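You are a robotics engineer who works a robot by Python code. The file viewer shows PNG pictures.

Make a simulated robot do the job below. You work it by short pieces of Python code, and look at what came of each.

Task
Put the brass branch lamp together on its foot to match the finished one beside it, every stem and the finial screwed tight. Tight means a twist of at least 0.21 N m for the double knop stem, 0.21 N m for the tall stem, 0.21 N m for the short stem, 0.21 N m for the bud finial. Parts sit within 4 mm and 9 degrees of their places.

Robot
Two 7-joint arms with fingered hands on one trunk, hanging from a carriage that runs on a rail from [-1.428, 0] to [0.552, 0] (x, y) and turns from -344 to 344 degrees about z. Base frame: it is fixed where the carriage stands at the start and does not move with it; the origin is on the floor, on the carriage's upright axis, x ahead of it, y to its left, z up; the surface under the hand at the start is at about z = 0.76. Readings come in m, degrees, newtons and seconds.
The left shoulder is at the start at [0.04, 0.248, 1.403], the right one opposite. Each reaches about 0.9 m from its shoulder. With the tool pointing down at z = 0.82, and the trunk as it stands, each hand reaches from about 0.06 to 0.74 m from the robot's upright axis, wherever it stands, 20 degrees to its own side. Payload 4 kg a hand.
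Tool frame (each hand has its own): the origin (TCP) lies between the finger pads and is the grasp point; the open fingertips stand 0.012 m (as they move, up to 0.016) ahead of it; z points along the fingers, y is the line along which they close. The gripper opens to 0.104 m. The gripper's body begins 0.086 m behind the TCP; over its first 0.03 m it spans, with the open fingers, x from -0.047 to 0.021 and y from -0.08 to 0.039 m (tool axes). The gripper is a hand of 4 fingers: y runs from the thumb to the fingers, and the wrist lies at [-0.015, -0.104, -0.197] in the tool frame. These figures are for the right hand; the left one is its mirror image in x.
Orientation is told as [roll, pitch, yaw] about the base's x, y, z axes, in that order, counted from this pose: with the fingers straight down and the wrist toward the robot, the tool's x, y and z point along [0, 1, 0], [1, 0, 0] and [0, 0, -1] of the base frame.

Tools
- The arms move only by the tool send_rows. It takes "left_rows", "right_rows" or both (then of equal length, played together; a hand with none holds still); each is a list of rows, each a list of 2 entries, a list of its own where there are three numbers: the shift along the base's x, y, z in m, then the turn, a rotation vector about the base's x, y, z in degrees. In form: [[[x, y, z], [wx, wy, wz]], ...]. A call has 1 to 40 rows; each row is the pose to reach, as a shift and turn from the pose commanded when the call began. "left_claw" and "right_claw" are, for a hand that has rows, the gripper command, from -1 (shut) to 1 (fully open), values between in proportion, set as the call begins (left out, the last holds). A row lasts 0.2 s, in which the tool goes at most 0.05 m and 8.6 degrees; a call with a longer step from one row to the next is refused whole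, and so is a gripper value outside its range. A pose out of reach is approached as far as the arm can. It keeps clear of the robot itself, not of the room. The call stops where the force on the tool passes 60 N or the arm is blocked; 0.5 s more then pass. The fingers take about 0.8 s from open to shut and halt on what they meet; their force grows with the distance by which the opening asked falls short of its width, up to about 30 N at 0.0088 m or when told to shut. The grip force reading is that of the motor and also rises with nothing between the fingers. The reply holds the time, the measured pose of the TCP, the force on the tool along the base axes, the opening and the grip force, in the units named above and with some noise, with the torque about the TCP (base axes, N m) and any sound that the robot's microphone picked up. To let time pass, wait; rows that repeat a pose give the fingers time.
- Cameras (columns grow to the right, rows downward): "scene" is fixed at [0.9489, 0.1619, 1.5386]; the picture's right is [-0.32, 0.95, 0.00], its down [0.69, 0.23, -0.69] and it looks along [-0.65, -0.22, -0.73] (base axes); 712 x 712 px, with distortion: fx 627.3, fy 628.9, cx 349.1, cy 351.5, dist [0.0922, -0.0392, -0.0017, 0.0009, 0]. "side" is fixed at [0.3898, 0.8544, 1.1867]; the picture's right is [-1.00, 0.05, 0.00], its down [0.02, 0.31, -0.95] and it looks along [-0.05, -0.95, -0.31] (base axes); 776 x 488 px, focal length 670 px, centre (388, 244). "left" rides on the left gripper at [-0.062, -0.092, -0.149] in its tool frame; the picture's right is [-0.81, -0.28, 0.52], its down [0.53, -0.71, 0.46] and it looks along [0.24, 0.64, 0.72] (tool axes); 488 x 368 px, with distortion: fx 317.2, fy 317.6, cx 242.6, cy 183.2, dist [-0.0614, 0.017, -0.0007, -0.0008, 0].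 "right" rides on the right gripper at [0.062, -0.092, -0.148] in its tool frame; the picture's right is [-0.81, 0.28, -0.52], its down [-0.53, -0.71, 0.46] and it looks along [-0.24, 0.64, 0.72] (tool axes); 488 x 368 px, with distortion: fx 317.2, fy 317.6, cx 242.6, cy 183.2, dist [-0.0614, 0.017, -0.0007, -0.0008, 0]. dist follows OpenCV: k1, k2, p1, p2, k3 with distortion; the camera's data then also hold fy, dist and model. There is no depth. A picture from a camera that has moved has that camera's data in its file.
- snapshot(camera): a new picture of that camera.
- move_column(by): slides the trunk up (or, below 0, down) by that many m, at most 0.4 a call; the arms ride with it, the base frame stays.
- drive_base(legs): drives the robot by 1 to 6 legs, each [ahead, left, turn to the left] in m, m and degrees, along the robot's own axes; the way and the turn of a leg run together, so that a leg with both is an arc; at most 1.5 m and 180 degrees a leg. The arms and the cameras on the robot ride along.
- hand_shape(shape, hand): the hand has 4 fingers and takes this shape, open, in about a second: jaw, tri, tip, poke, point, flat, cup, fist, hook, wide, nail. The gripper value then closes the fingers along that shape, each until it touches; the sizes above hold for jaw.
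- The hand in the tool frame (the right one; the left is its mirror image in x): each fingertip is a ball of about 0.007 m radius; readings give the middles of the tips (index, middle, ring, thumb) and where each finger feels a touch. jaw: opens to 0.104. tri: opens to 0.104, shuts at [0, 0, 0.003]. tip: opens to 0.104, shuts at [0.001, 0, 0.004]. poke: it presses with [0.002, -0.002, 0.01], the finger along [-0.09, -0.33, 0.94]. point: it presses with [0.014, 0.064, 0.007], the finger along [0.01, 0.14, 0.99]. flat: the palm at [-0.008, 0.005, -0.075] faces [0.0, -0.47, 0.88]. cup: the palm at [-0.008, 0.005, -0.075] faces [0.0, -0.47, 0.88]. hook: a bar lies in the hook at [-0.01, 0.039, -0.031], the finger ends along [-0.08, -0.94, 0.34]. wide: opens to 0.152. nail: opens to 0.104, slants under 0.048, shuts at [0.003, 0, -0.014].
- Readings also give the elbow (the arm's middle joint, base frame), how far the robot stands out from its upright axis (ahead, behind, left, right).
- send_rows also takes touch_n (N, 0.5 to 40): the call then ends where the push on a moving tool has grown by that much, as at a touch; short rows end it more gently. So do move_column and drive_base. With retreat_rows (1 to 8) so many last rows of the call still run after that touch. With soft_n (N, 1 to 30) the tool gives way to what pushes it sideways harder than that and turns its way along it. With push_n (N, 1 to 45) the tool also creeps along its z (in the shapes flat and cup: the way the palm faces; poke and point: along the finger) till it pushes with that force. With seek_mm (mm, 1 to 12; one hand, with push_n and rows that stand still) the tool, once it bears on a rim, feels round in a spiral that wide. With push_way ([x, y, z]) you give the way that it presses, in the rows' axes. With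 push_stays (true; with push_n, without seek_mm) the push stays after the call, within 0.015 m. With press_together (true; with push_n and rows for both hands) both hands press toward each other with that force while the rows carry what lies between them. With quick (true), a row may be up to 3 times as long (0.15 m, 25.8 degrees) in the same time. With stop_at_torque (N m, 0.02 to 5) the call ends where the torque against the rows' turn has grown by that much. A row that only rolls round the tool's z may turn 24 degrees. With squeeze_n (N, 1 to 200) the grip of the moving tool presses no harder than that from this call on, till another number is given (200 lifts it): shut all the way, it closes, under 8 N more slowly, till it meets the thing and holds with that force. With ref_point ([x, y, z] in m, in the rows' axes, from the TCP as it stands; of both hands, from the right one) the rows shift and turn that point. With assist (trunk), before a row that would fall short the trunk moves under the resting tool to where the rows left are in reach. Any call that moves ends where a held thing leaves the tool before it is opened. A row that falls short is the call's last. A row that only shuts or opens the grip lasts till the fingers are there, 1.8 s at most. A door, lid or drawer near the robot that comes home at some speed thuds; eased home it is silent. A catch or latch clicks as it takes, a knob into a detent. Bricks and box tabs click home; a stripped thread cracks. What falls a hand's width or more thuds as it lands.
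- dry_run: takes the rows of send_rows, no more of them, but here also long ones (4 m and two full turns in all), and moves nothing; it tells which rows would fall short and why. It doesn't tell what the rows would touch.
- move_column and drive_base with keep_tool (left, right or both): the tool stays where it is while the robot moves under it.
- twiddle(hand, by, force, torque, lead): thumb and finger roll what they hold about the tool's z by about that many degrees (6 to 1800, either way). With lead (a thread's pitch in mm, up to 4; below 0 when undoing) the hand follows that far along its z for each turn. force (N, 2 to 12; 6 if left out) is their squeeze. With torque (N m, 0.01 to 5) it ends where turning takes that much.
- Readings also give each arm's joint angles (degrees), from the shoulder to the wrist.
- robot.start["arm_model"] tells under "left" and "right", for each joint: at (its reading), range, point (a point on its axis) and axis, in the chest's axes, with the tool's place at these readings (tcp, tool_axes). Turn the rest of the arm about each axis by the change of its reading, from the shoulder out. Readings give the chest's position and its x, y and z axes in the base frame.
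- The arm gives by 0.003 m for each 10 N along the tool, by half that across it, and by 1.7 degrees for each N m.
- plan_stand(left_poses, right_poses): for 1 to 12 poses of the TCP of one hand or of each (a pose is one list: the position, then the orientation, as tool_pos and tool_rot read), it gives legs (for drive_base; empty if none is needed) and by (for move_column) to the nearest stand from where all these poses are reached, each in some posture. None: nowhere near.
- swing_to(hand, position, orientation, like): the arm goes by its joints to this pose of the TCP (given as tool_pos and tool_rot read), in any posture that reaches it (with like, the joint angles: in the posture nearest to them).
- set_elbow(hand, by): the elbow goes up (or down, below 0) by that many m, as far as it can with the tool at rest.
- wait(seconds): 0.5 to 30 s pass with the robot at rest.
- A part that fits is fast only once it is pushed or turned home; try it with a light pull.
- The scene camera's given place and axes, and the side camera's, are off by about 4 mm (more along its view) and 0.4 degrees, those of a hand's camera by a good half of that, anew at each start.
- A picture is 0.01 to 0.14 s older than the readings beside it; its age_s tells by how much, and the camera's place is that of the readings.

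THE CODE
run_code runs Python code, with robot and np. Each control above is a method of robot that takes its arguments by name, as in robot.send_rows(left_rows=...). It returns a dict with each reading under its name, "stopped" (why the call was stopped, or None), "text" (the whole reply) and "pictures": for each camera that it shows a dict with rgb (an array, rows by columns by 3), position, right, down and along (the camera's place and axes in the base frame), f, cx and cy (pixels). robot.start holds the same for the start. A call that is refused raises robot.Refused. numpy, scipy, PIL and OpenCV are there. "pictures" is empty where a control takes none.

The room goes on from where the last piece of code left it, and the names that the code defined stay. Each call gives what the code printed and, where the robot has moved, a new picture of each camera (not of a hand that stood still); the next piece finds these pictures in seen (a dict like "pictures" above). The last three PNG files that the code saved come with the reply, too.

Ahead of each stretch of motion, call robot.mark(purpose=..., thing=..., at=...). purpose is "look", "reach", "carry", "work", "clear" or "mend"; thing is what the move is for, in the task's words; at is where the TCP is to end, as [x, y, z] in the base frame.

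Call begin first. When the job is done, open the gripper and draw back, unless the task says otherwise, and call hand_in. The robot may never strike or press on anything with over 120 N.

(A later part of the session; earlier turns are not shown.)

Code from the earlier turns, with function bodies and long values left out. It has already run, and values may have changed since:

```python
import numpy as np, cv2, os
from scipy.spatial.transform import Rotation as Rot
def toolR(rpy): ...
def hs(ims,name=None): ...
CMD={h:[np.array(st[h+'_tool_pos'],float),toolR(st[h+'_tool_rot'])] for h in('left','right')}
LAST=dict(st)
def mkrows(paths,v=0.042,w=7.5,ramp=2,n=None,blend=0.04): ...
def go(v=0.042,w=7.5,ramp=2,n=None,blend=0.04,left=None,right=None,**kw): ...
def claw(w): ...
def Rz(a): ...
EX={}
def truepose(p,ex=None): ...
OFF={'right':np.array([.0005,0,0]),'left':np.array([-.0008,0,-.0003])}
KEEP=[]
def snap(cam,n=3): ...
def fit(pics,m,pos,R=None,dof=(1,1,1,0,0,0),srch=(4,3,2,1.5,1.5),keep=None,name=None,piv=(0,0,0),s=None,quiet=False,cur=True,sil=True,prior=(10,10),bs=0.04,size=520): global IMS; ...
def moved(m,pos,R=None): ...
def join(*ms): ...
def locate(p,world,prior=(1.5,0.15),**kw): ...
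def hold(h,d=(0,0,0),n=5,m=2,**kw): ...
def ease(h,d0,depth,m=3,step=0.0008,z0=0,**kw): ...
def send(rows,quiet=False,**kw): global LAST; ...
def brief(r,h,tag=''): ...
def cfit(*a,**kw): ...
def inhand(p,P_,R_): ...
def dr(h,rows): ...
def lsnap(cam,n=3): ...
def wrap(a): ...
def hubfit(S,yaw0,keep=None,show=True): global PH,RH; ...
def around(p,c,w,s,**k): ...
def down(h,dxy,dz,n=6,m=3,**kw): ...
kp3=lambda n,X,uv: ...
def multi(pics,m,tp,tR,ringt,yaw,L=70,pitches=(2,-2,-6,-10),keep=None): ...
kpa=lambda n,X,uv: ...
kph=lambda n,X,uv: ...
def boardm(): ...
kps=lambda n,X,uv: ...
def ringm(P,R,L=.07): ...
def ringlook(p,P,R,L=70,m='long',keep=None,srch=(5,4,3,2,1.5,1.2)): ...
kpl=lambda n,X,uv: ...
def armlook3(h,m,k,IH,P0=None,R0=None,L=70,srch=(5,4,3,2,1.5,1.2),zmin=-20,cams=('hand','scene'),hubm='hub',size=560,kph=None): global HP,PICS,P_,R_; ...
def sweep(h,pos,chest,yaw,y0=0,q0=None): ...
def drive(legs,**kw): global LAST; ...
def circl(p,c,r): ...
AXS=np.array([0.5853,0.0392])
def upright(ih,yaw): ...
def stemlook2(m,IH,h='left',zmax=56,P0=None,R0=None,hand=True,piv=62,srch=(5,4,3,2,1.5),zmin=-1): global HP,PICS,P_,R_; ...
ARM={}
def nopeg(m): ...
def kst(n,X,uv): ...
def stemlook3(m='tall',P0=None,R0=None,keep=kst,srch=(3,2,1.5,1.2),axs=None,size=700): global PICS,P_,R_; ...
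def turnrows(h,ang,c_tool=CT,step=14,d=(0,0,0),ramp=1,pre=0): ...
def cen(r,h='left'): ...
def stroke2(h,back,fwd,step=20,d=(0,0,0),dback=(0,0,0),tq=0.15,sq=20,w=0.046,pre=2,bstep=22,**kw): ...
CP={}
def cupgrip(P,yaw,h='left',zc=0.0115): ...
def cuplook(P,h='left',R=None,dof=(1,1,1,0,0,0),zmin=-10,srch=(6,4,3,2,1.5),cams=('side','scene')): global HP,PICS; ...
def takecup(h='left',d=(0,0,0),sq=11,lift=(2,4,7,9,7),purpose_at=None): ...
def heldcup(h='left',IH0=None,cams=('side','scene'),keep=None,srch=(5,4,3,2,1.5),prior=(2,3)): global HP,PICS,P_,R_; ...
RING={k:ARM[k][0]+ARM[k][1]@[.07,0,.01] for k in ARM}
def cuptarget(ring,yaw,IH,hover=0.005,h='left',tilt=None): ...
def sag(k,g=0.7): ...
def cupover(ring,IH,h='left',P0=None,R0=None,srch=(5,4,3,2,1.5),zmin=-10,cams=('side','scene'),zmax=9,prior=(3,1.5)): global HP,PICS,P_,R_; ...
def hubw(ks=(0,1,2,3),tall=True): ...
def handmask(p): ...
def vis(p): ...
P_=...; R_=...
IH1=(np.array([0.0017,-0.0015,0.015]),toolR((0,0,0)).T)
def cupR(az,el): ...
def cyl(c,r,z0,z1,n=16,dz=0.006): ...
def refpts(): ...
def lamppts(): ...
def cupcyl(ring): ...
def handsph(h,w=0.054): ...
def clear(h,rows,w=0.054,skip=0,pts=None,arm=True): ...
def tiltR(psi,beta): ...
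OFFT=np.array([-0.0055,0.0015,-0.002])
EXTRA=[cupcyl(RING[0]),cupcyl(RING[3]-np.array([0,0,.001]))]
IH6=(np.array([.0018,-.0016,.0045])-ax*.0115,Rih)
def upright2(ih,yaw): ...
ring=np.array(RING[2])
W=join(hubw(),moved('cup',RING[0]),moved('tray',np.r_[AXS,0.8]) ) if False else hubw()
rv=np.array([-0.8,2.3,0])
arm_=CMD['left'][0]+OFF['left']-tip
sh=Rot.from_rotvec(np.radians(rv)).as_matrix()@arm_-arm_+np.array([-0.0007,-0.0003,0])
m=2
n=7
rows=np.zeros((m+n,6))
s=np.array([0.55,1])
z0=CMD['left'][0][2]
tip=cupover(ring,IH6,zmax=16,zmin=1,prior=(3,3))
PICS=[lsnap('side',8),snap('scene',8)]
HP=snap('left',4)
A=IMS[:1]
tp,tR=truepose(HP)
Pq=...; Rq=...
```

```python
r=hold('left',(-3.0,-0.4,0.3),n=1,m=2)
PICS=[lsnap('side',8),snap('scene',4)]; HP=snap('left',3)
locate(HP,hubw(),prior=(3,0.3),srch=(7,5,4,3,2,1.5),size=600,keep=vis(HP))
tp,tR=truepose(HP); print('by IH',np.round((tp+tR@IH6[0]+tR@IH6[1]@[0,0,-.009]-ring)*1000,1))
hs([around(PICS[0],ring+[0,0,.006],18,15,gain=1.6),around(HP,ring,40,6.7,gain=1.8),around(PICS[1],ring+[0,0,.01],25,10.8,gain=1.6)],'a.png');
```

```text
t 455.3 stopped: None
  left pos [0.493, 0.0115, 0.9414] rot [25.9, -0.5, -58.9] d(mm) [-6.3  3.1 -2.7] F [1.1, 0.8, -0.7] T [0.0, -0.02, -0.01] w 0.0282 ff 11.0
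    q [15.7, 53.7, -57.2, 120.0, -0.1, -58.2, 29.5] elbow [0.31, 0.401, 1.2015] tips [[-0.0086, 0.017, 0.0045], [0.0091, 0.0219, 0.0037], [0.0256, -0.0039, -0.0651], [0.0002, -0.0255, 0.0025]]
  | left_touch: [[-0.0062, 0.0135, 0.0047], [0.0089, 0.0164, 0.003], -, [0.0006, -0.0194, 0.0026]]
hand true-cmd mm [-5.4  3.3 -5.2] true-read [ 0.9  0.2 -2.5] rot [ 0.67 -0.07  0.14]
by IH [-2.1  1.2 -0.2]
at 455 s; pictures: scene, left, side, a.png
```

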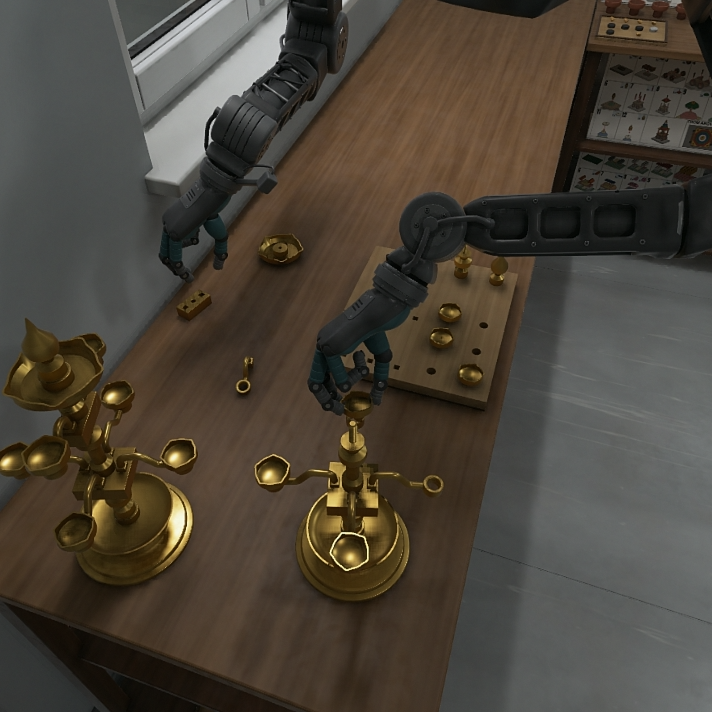

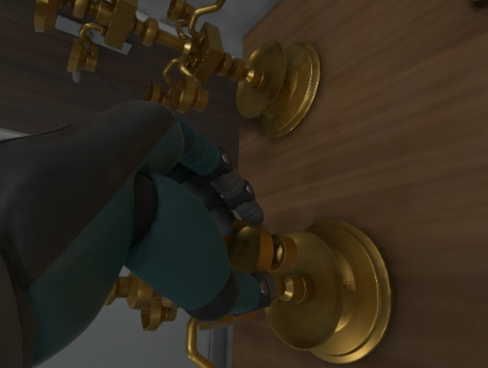

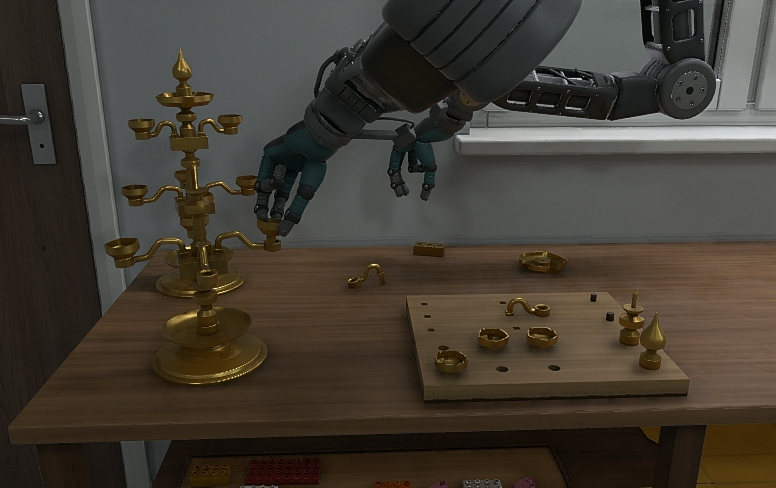

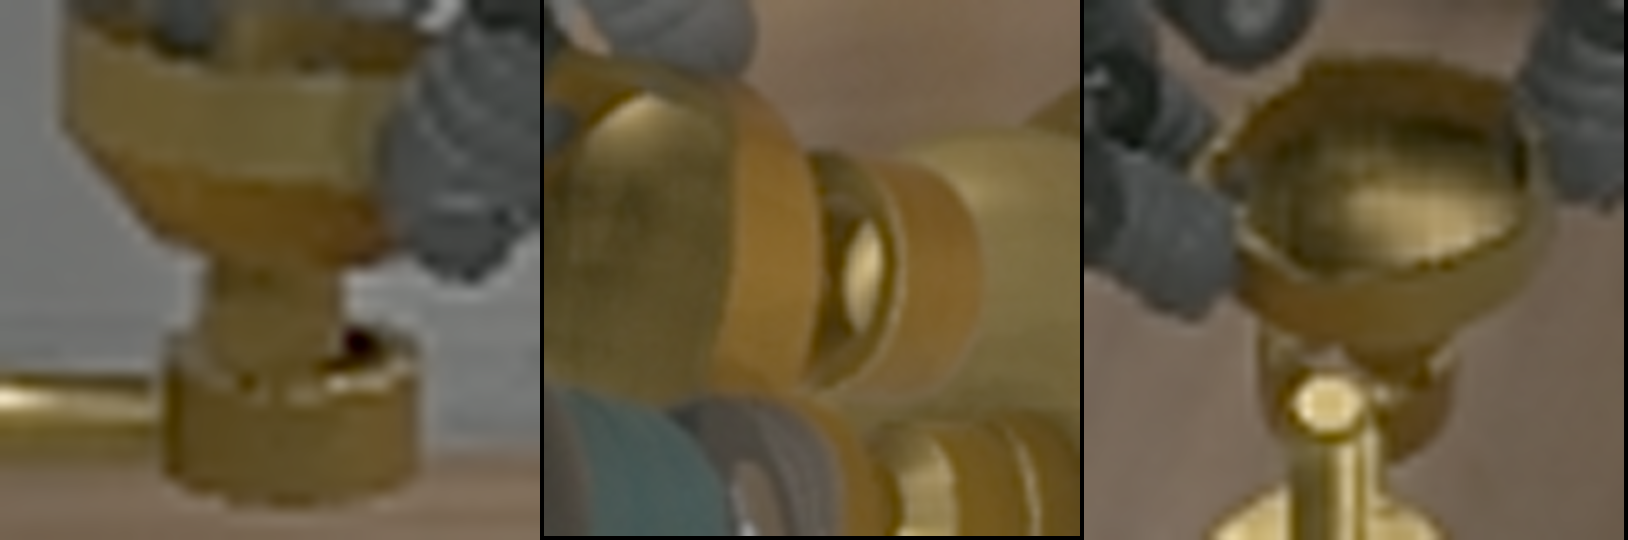

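```python
r=hold('left',(-0.9,-2.5,0.0),n=1,m=2)
PICS=[lsnap('side',8),snap('scene',6)]; HP=snap('left',3)
locate(HP,hubw(),prior=(3,0.3),srch=(7,5,4,3,2,1.5),size=600,keep=vis(HP))
tp,tR=truepose(HP); print('by IH',np.round((tp+tR@IH6[0]+tR@IH6[1]@[0,0,-.009]-ring)*1000,1))
hs([around(PICS[0],ring+[0,0,.006],18,15,gain=1.6),around(HP,ring,40,6.7,gain=1.8),around(PICS[1],ring+[0,0,.01],25,10.8,gain=1.6)],'a.png');
```

```text
t 455.9 stopped: None
  left pos [0.4911, 0.0079, 0.9412] rot [25.9, -0.5, -58.9] d(mm) [-7.3  2.  -2.9] F [0.1, 0.7, 0.1] T [-0.01, 0.01, 0.02] w 0.0282 ff 11.0
    q [15.9, 53.0, -57.4, 119.7, -0.2, -58.5, 29.3] elbow [0.308, 0.4, 1.1962] tips [[-0.0086, 0.017, 0.0045], [0.0091, 0.0219, 0.0037], [0.0256, -0.0039, -0.0651], [0.0002, -0.0255, 0.0025]]
  | left_touch: [[-0.0065, 0.0138, 0.0046], [0.009, 0.0165, 0.0034], -, [0.0012, -0.0193, 0.0032]]
hand true-cmd mm [-4.6  2.9 -5.9] true-read [ 2.6  0.9 -3. ] rot [ 0.72 -0.07  0.12]
by IH [-2.3 -1.6 -0.8]
at 456 s; pictures: scene, left, side, a.png
```

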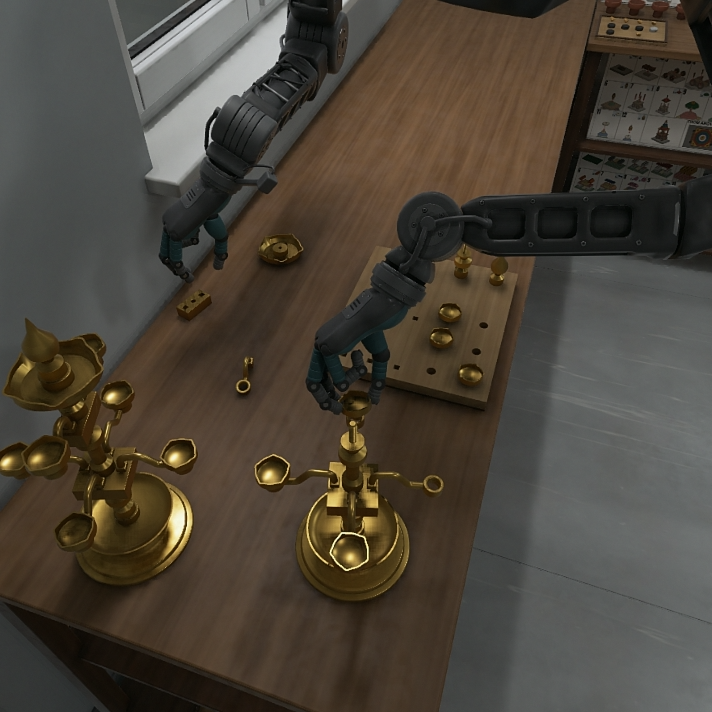

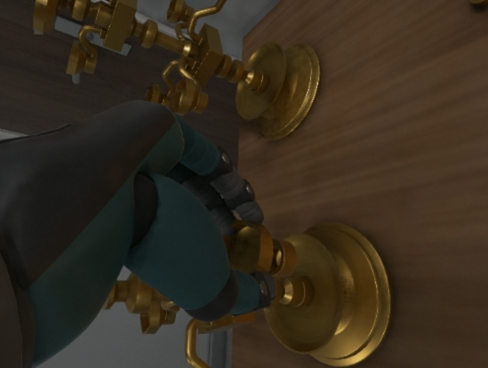

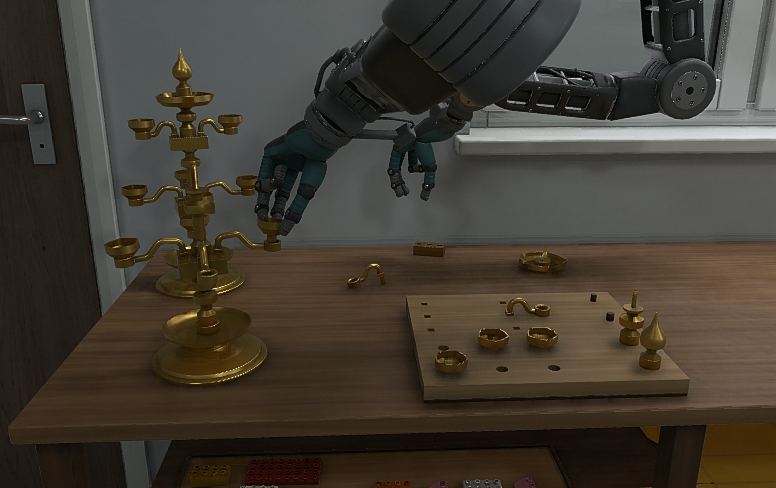

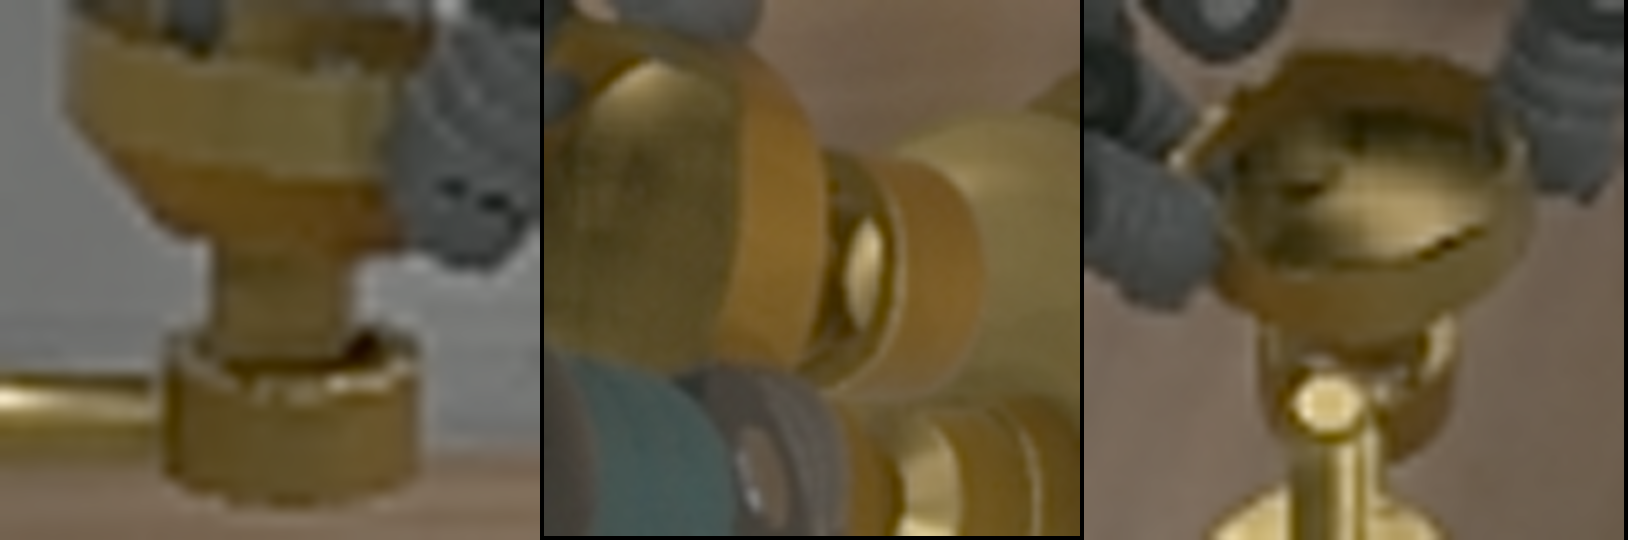

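```python
z0=CMD['left'][0][2]
r=ease('left',(-0.5,-0.5),10.0,m=1,step=0.0017,z0=0.7,touch_n=3)
print('went down',round((z0-CMD['left'][0][2])*1000,1))
PICS=[lsnap('side',6),snap('scene',4)]; HP=snap('left',3)
hs([around(PICS[0],ring+[0,0,.006],18,15,gain=1.6),around(HP,ring,40,6.7,gain=1.8),around(PICS[1],ring+[0,0,.01],25,10.8,gain=1.6)],'a.png');
```

```text
t 457.7 stopped: None
  left pos [0.4912, 0.0075, 0.9307] rot [26.0, -0.6, -58.9] d(mm) [-6.7  2.1 -2.7] F [-0.1, 0.0, 1.5] T [0.02, 0.0, -0.01] w 0.0278 ff 11.0
    q [15.3, 52.1, -57.7, 118.3, -1.6, -57.6, 29.7] elbow [0.3045, 0.3963, 1.1948] tips [[-0.0079, 0.0178, 0.0038], [0.0091, 0.0219, 0.0037], [0.0256, -0.0039, -0.0651], [0.0006, -0.0247, 0.0026]]
  | left_touch: [[-0.0047, 0.0142, 0.005], [0.0088, 0.0166, 0.0025], -, [0.0014, -0.0188, 0.0026]]
went down 10.7
at 459 s; pictures: scene, left, side, a.png
```

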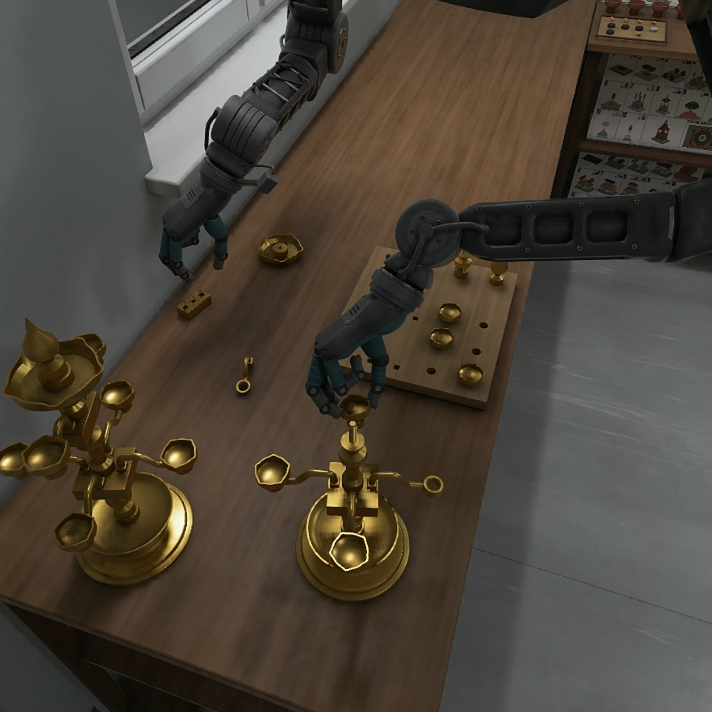

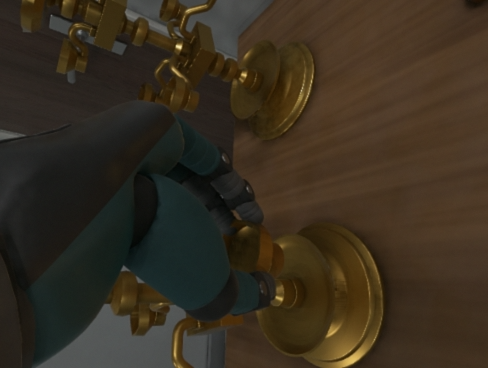

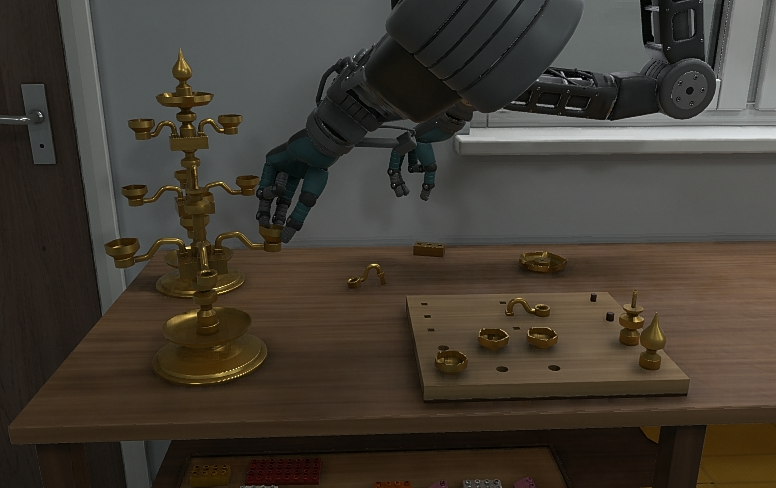

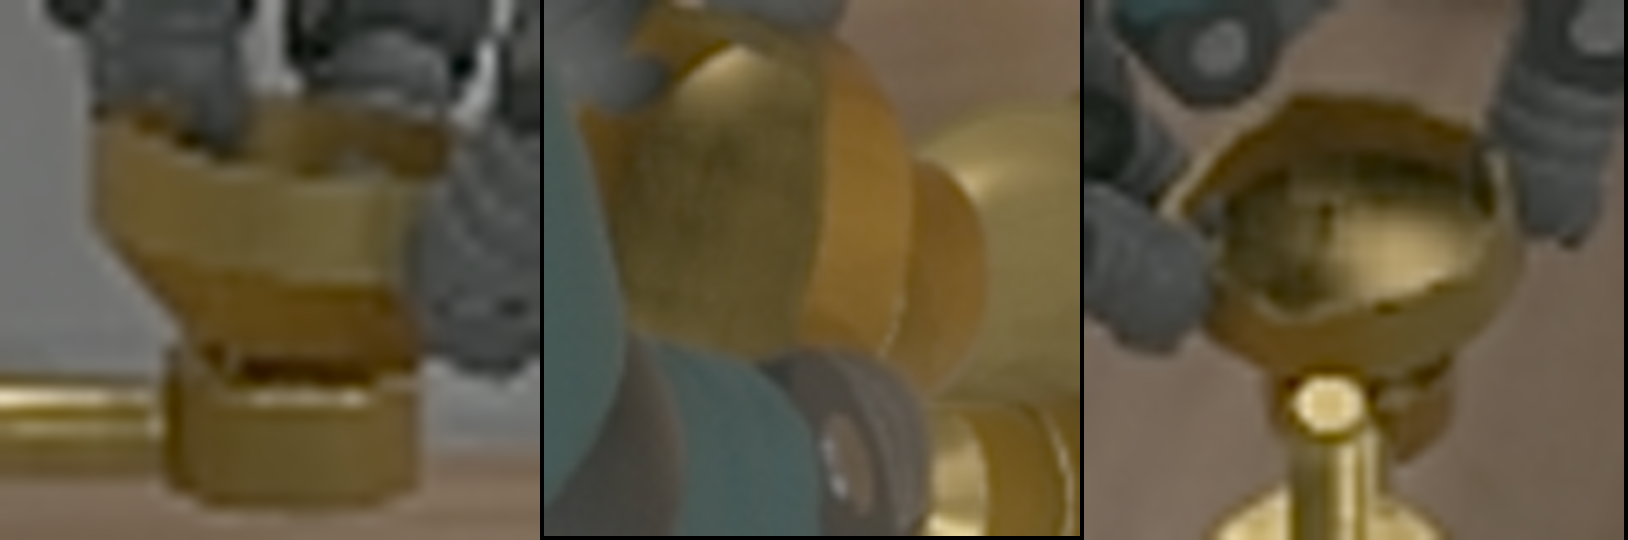

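```python
EXTRA.append(cupcyl(RING[2]))
OFF['left']=OFFT.copy()
pg,Rg=cupgrip(CP['c5'],10)
p0=CMD['left'][0].copy()
path=[(p0+[-0.004,0.002,0.032],None,0.015),(np.array([0.40,0.07,0.965]),(12,0,-35),0.06),(pg+[0.015,-0.006,0.10],(0,0,5),0.06),(pg+[0,0,0.026],Rg)]
rows=mkrows({'left':path},0.042,7.5,2)['left']
t=dr('left',rows); o=clear('left',rows)
if 'every row' in t:
    robot.mark(purpose='clear',thing='cup in the ring of the third arm',at=[0.49,0.01,0.965])
    r=send({'left':np.array([[0,0,0,0,0,0],[0,0,0.003,0,0,0.]])},left_claw=claw(0.056),quiet=True); brief(r,'left'); print(r.get('left_touch'))
    if r['left_width']>0.045 and not r['stopped'] and r.get('left_touch') is None:
        robot.mark(purpose='reach',thing='cup for the fourth arm',at=list(map(float,pg)))
        r=go(left=path)
        c,tp,tR=cuplook(CP['c5'],R=Rz(28),zmin=2)
```

```text
13 every row is in reach
lamp [  7  19  19  30  50  69  80  94 111 132 156 171 178] 
  by [19  0  0  8  8  1  4  4  4  4  4  4  5] 
 ref 135.0 wall 382.0 q [-23.  48. -54. 121. -32. -79. 110.]
 t 464.4 pos [0.4903, 0.0077, 0.933] yaw -58.9 F [-0.1, -0.9, 1.6] T [-0.03, 0.01, 0.02] w 0.0553 ff 0.0  []
None
t 467.5 stopped: None
  left pos [0.2761, 0.1331, 0.8249] rot [0.4, -0.1, 9.8] d(mm) [-8.3  3.8 -3.3] F [-0.4, -0.1, 0.1] T [-0.03, -0.01, 0.03] w 0.0553 ff 0.0
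    q [-24.0, 47.4, -52.7, 120.4, -32.5, -78.3, 109.0] elbow [0.1581, 0.4426, 1.1776] tips [[-0.0091, 0.0354, 0.0042], [0.0086, 0.0355, 0.0041], [0.0246, -0.0072, -0.0557], [0.0005, -0.0356, 0.0029]]
band centre in tool [-2.  -0.  29.2]
at 468 s; pictures: scene, left, side, a.png
```

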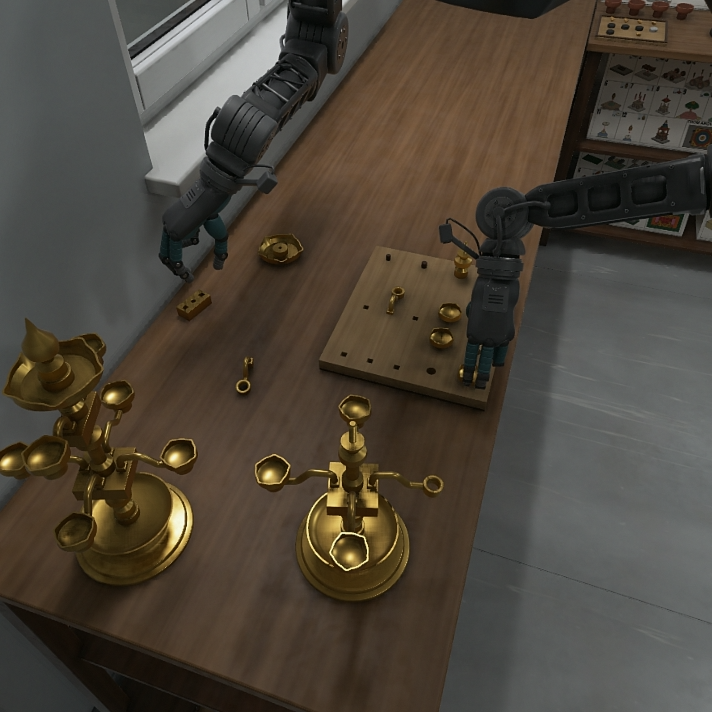

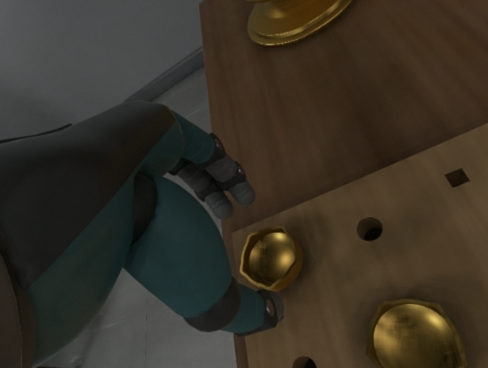

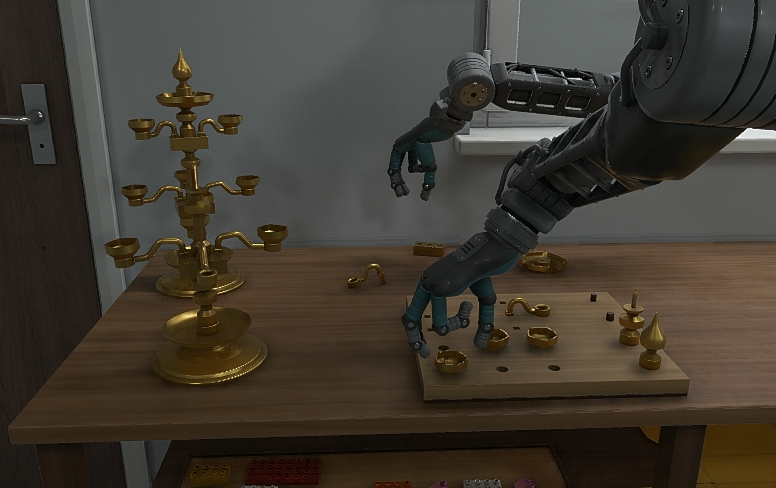

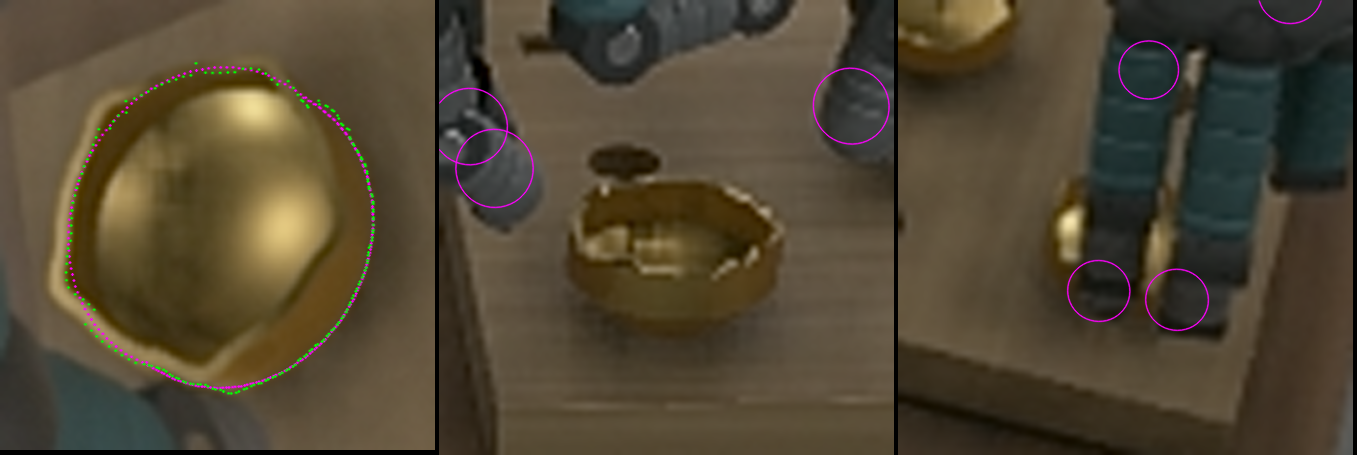

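```python
d=tR@(c-np.array([0.3,-1.8,3.6])); print(d)
r=down('left',(d[0]*0.7,d[1]*0.7),-d[2]-0.3,n=5,quiet=True); brief(r,'left')
c,tp,tR=cuplook(CP['c5'],R=Rz(28),zmin=2)
e=c-np.array([0.3,-1.8,3.6])
if np.abs(e).max()<2.2 and abs(r['left_force'][2])<3:
    d=tR@e*0.6
    ok=takecup('left',d=d,lift=(2,3,5,8,8,5),purpose_at=[0.558,0.127,0.931]); print(cen(LAST))
    HP=snap('left',2); PICS=[snap(c_,4) for c_ in('side','scene')]; tp,tR=truepose(HP)
    P_,R_=cfit(PICS[:1]+[HP],'cup',tp+tR@IH1[0],np.eye(3),dof=(1,1,1,1,1,0),piv=(0,0,11.5),srch=(4,3,2,1.5),prior=(2,3),size=480,name='b.png')
    ih=inhand(HP,P_,R_); print('band centre',np.round((ih[0]+ih[1]@[0,0,.0115])*1000,1),'axis',np.round(ih[1][:,2],3))
```

```text
[  2.1829  -1.8025 -25.6202]
 t 468.8 pos [0.28, 0.1309, 0.8] yaw 9.8 F [0.7, -0.2, 0.4] T [-0.03, -0.01, 0.02] w 0.0553 ff 0.0  []
band centre in tool [ 1.1 -3.   3.6]
t 471.2 stopped: None
  left pos [0.2788, 0.1308, 0.7992] rot [0.4, -0.1, 9.8] d(mm) [-6.3  2.4 -3.7] F [0.6, -0.5, -0.4] T [-0.03, 0.02, 0.01] w 0.0304 ff 11.3
    q [-21.9, 45.3, -54.3, 115.0, -32.9, -75.8, 110.5] elbow [0.1571, 0.4371, 1.1653] tips [[-0.0087, 0.0213, 0.004], [0.009, 0.021, 0.0038], [0.0249, -0.0066, -0.0634], [0.0004, -0.025, 0.0032]]
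  | left_mean force: [0.12, -0.49, -0.14]
  | left_touch: [[-0.0062, 0.0168, 0.0038], [0.0072, 0.0155, 0.0046], -, [-0.0005, -0.0208, 0.0026]]
  | right_mean force: [0.12, 0.09, -0.05]
ok True
t 472.8 stopped: None
  left pos [0.2786, 0.1317, 0.8309] rot [0.4, -0.1, 9.8] d(mm) [-6.5  3.3 -3. ] F [-0.3, -0.2, 0.2] T [-0.05, -0.02, 0.03] w 0.0302 ff 10.8
    q [-23.5, 47.8, -53.1, 121.6, -31.9, -79.3, 108.6] elbow [0.1619, 0.4464, 1.1786] tips [[-0.0087, 0.0213, 0.004], [0.009, 0.021, 0.0038], [0.0267, -0.004, -0.0663], [0.0004, -0.025, 0.0032]]
  | left_touch: [[-0.006, 0.017, 0.0046], [0.0076, 0.0161, 0.0038], -, [0.0013, -0.0209, 0.0032]]
[[-0.4 -1.6 19.4]
 [-0.2 -1.1 23.9]]
fit pos [0.2788 0.1307 0.8164] rpy [-0.1  2.  -0. ] n [64, 83] bias [0.51 0.22] med 0.19 sd [0.16 0.19 0.17 0.96 0.92]
band centre [ 0.9 -0.3  4. ] axis [ 0.002  0.037 -0.999]
at 473 s; pictures: scene, left, side, a.png, b.png
```

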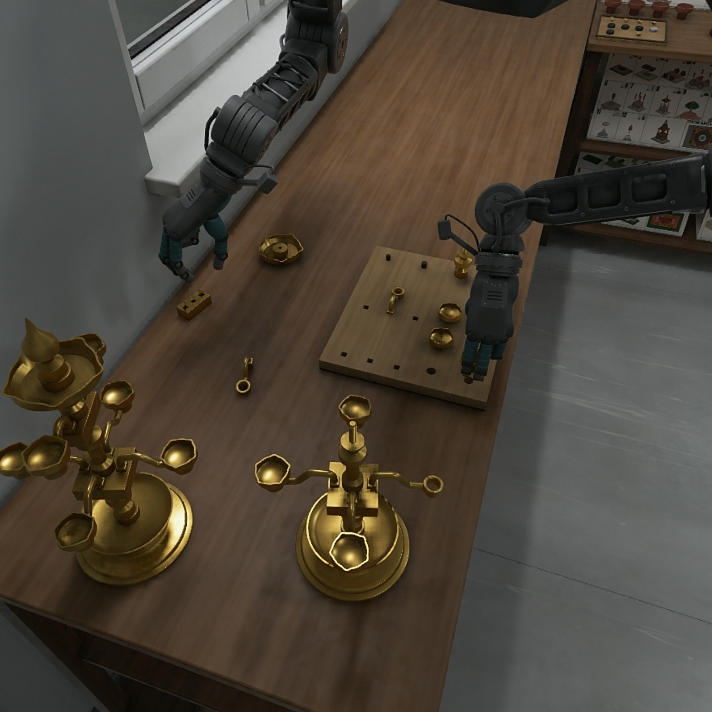

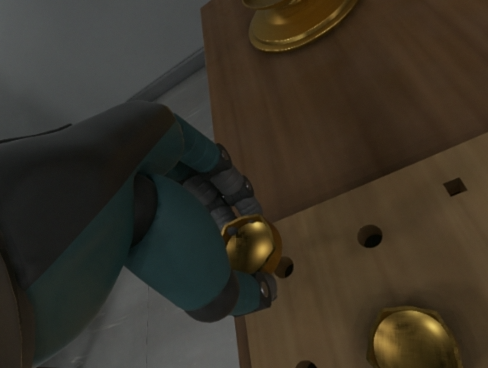

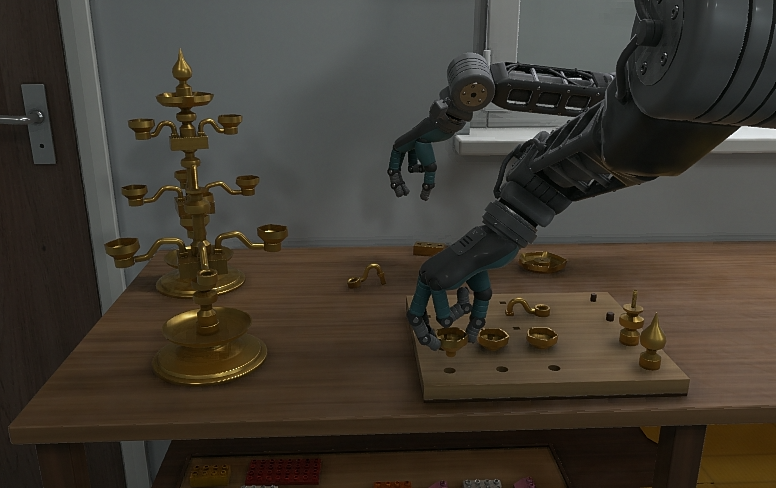

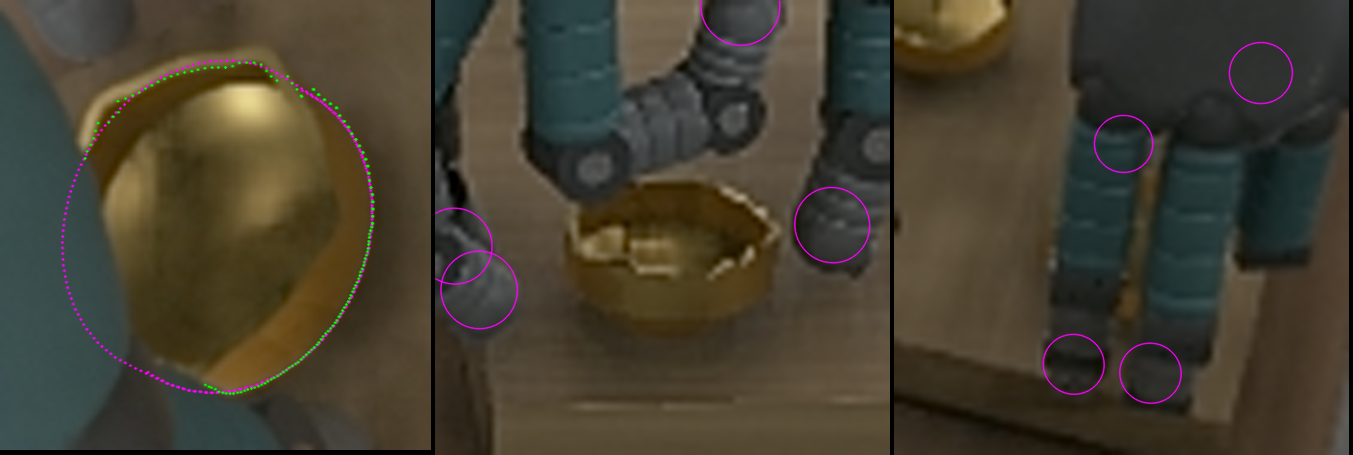

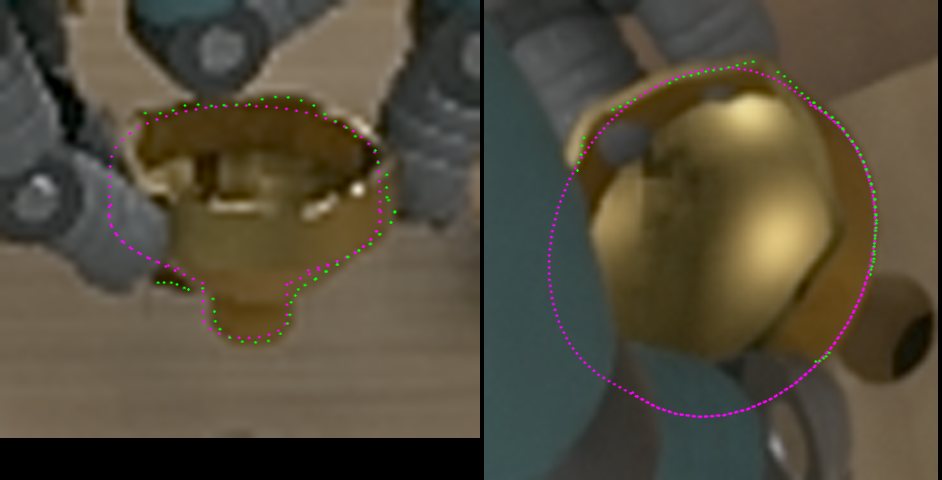

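```python
OFF['left']=np.array([-0.0068,0.0025,-0.004])
IH5=(np.array([0.0005,-0.0012,0.0153]),toolR((0,0,0)).T)
ring=np.array(RING[1])
pt,Rt=cuptarget(ring,0,IH5,hover=0.004,tilt=sag(1))
p0=CMD['left'][0].copy()
path=[(p0+[0.03,0.0,0.06],None,0.04),(pt+[-0.06,0.008,0.036],Rt,0.05),(pt+[0,0,0.02],Rt,0.015),(pt,Rt)]
rows=mkrows({'left':path},0.04,7.5,3)['left']; print((p0+rows[:,:3]).round(3))
t=dr('left',rows); o=clear('left',rows,w=0.03)
if 'every row' in t and o[:,0].min()>5:
    r=send({'left':rows})
    tip=cupover(ring,IH5,zmax=16)
    locate(HP,hubw(),prior=(3,0.3),srch=(7,5,4,3,2,1.5),size=600,keep=vis(HP))
    tp,tR=truepose(HP); print('by IH',np.round((tp+tR@IH5[0]+tR@IH5[1]@[0,0,-.009]-ring)*1000,1))
    hs([around(PICS[0],ring+[0,0,.006],22,12.3,gain=1.6),IMS[0],around(PICS[1],ring+[0,0,.01],25,10.8,gain=1.6,lines=circl(PICS[1],ring,.011))],'b.png');
```

```text
[[0.289 0.128 0.843]
 [0.298 0.128 0.86 ]
 [0.315 0.128 0.884]
 [0.345 0.129 0.908]
 [0.381 0.13  0.924]
 [0.416 0.131 0.941]
 [0.451 0.131 0.957]
 [0.487 0.132 0.972]
 [0.525 0.13  0.977]
 [0.554 0.126 0.97 ]
 [0.566 0.125 0.956]
 [0.566 0.124 0.947]]
12 every row is in reach
lamp [177 168 153 129 108  96  78  57  45  34  25  16] 
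  by [ 6  5  4  4  4  4  0  0  0  0  0 19] 
 ref 245.0 wall 475.0 q [  3.  60. -35. 115.  13. -64.  77.]
t 475.7 stopped: None
  left pos [0.5583, 0.1247, 0.944] rot [-1.3, -0.7, 0.2] d(mm) [-8.   0.2 -2.8] F [0.3, 0.0, -0.9] T [0.0, -0.01, -0.03] w 0.0302 ff 10.8
    q [2.6, 59.6, -34.1, 115.6, 12.0, -64.9, 76.4] elbow [0.2801, 0.4418, 1.2229] tips [[-0.0087, 0.0213, 0.004], [0.009, 0.021, 0.0038], [0.0267, -0.004, -0.0663], [0.0004, -0.025, 0.0032]]
  | left_touch: [[-0.0065, 0.0167, 0.0045], [0.0075, 0.0174, 0.0045], -, [0.0007, -0.0194, 0.0036]]
peg tip - ring top mm [-3.38 -0.52  7.31] lean [-0.7  2.3]
hand true-cmd mm [-9.6  0.8 -4.3] true-read [-1.6  0.6 -1.6] rot [-0.42 -0.35 -0.31]
by IH [-2.5 -1.9  3.6]
at 476 s; pictures: scene, left, side, a.png, b.png
```

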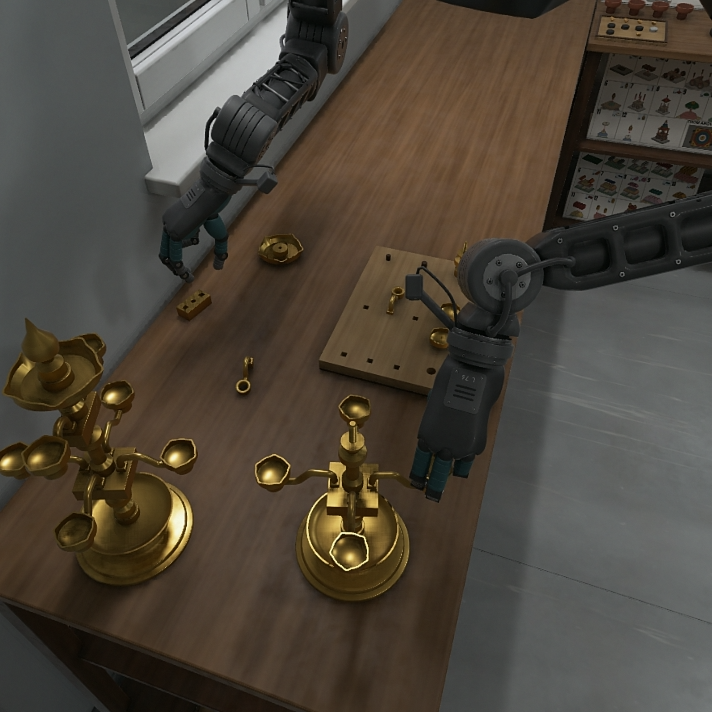

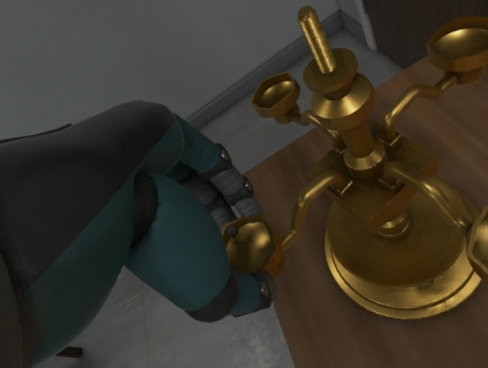

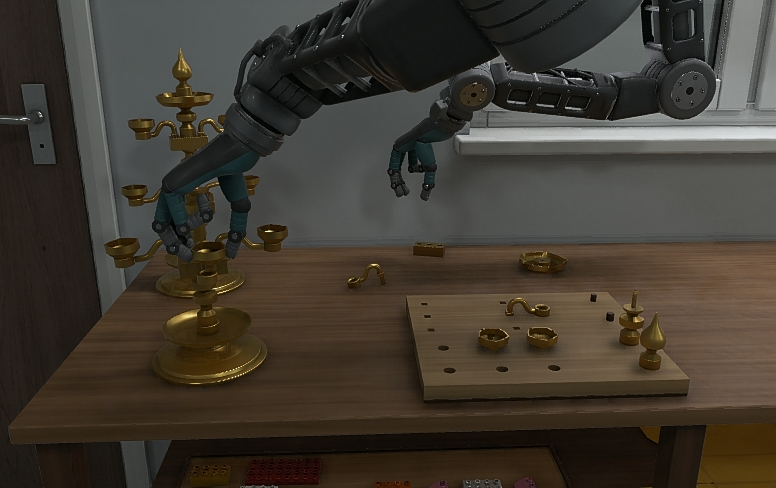

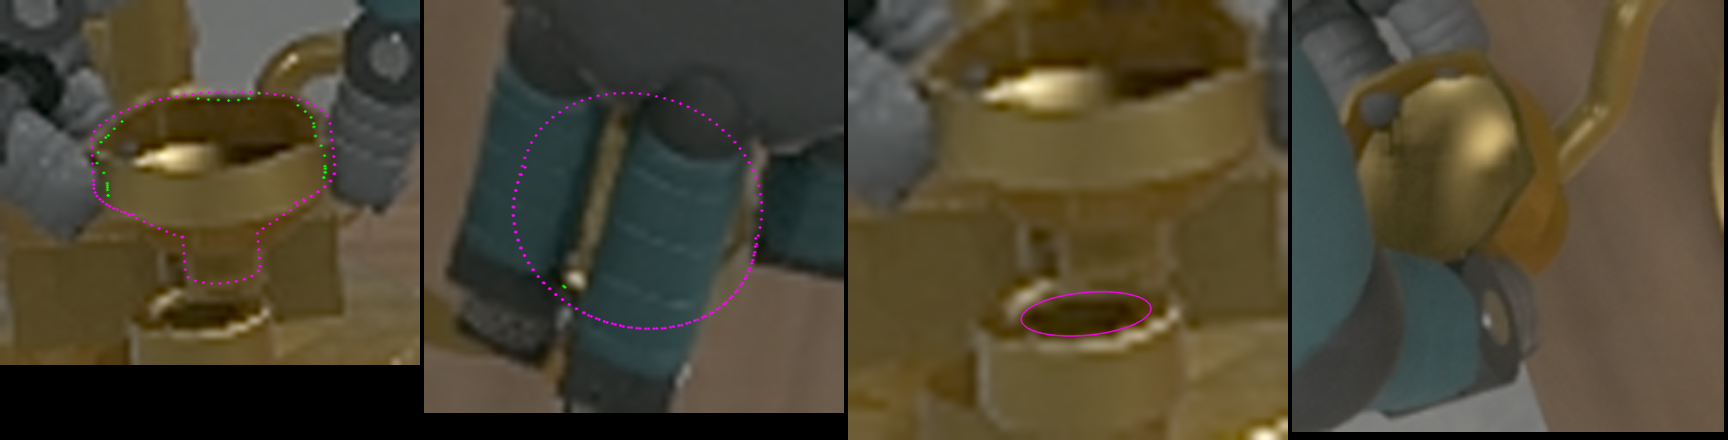

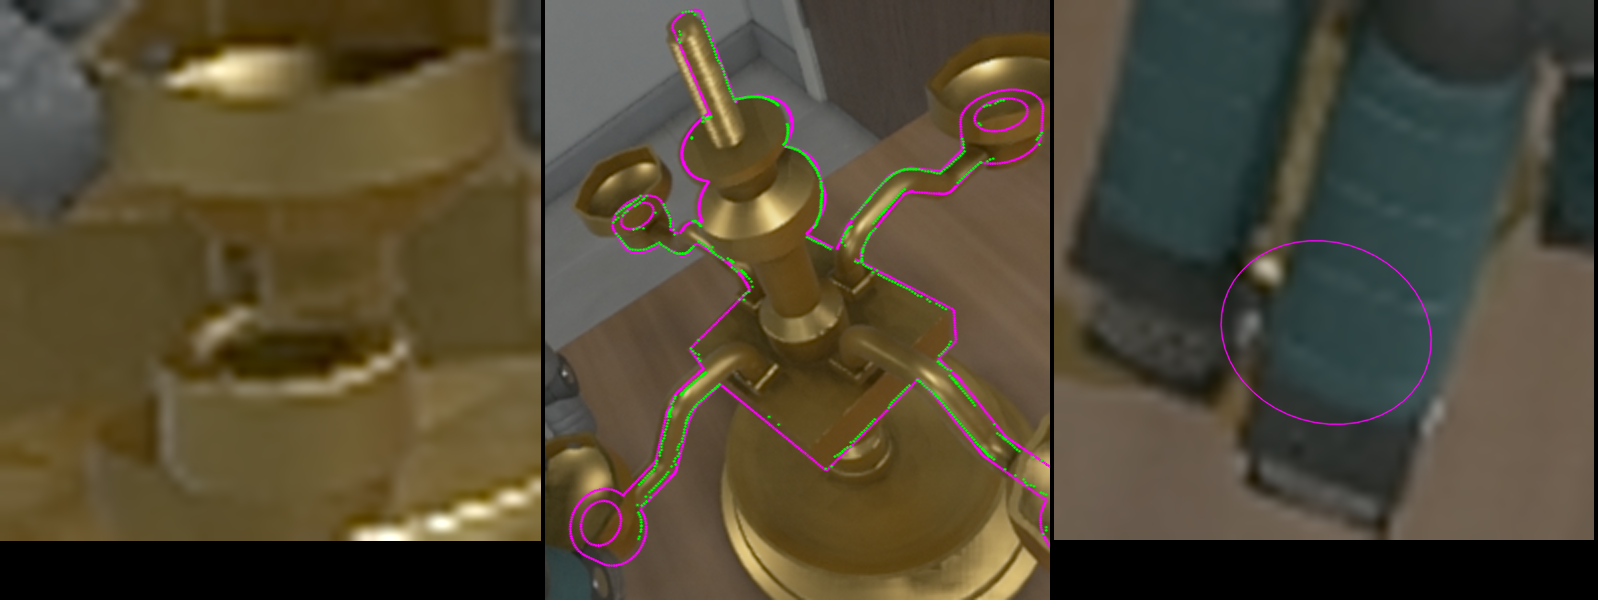

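```python
def cupchk(ring,IHx,W=None,h='left'):
    global PICS,HP
    ex=EX.get(id(HP),np.zeros(6)).copy() if HP['name']==h else np.zeros(6)
    PICS=[lsnap('side',8),snap('scene',4)]; HP=snap(h,3); EX[id(HP)]=ex
    locate(HP,hubw() if W is None else W,prior=(3,0.3),srch=(7,5,4,3,2,1.5),size=540,keep=vis(HP))
    tp,tR=truepose(HP); print('by IH',np.round((tp+tR@IHx[0]+tR@IHx[1]@[0,0,-.009]-ring)*1000,1))
    hs([around(PICS[0],ring+[0,0,.006],20,13.5,gain=1.6),IMS[0],around(PICS[1],ring+[0,0,.01],25,10.8,gain=1.6)],'a.png')
r=hold('left',(2.7,1.3,-2.0),n=1,m=2,quiet=True); brief(r,'left')
cupchk(ring,IH5)
```

```text
t 476.4 pos [0.5623, 0.1268, 0.9419] yaw 0.0 F [-0.3, 0.4, -0.5] T [-0.04, 0.0, 0.03] w 0.0302 ff 10.5  []
hand true-cmd mm [-9.6  0.1 -5. ] true-read [-2.9 -0.9 -2.1] rot [-0.45 -0.46  0.7 ]
by IH [ 0.2 -1.5  1. ]
at 476 s; pictures: scene, left, side, a.png
```

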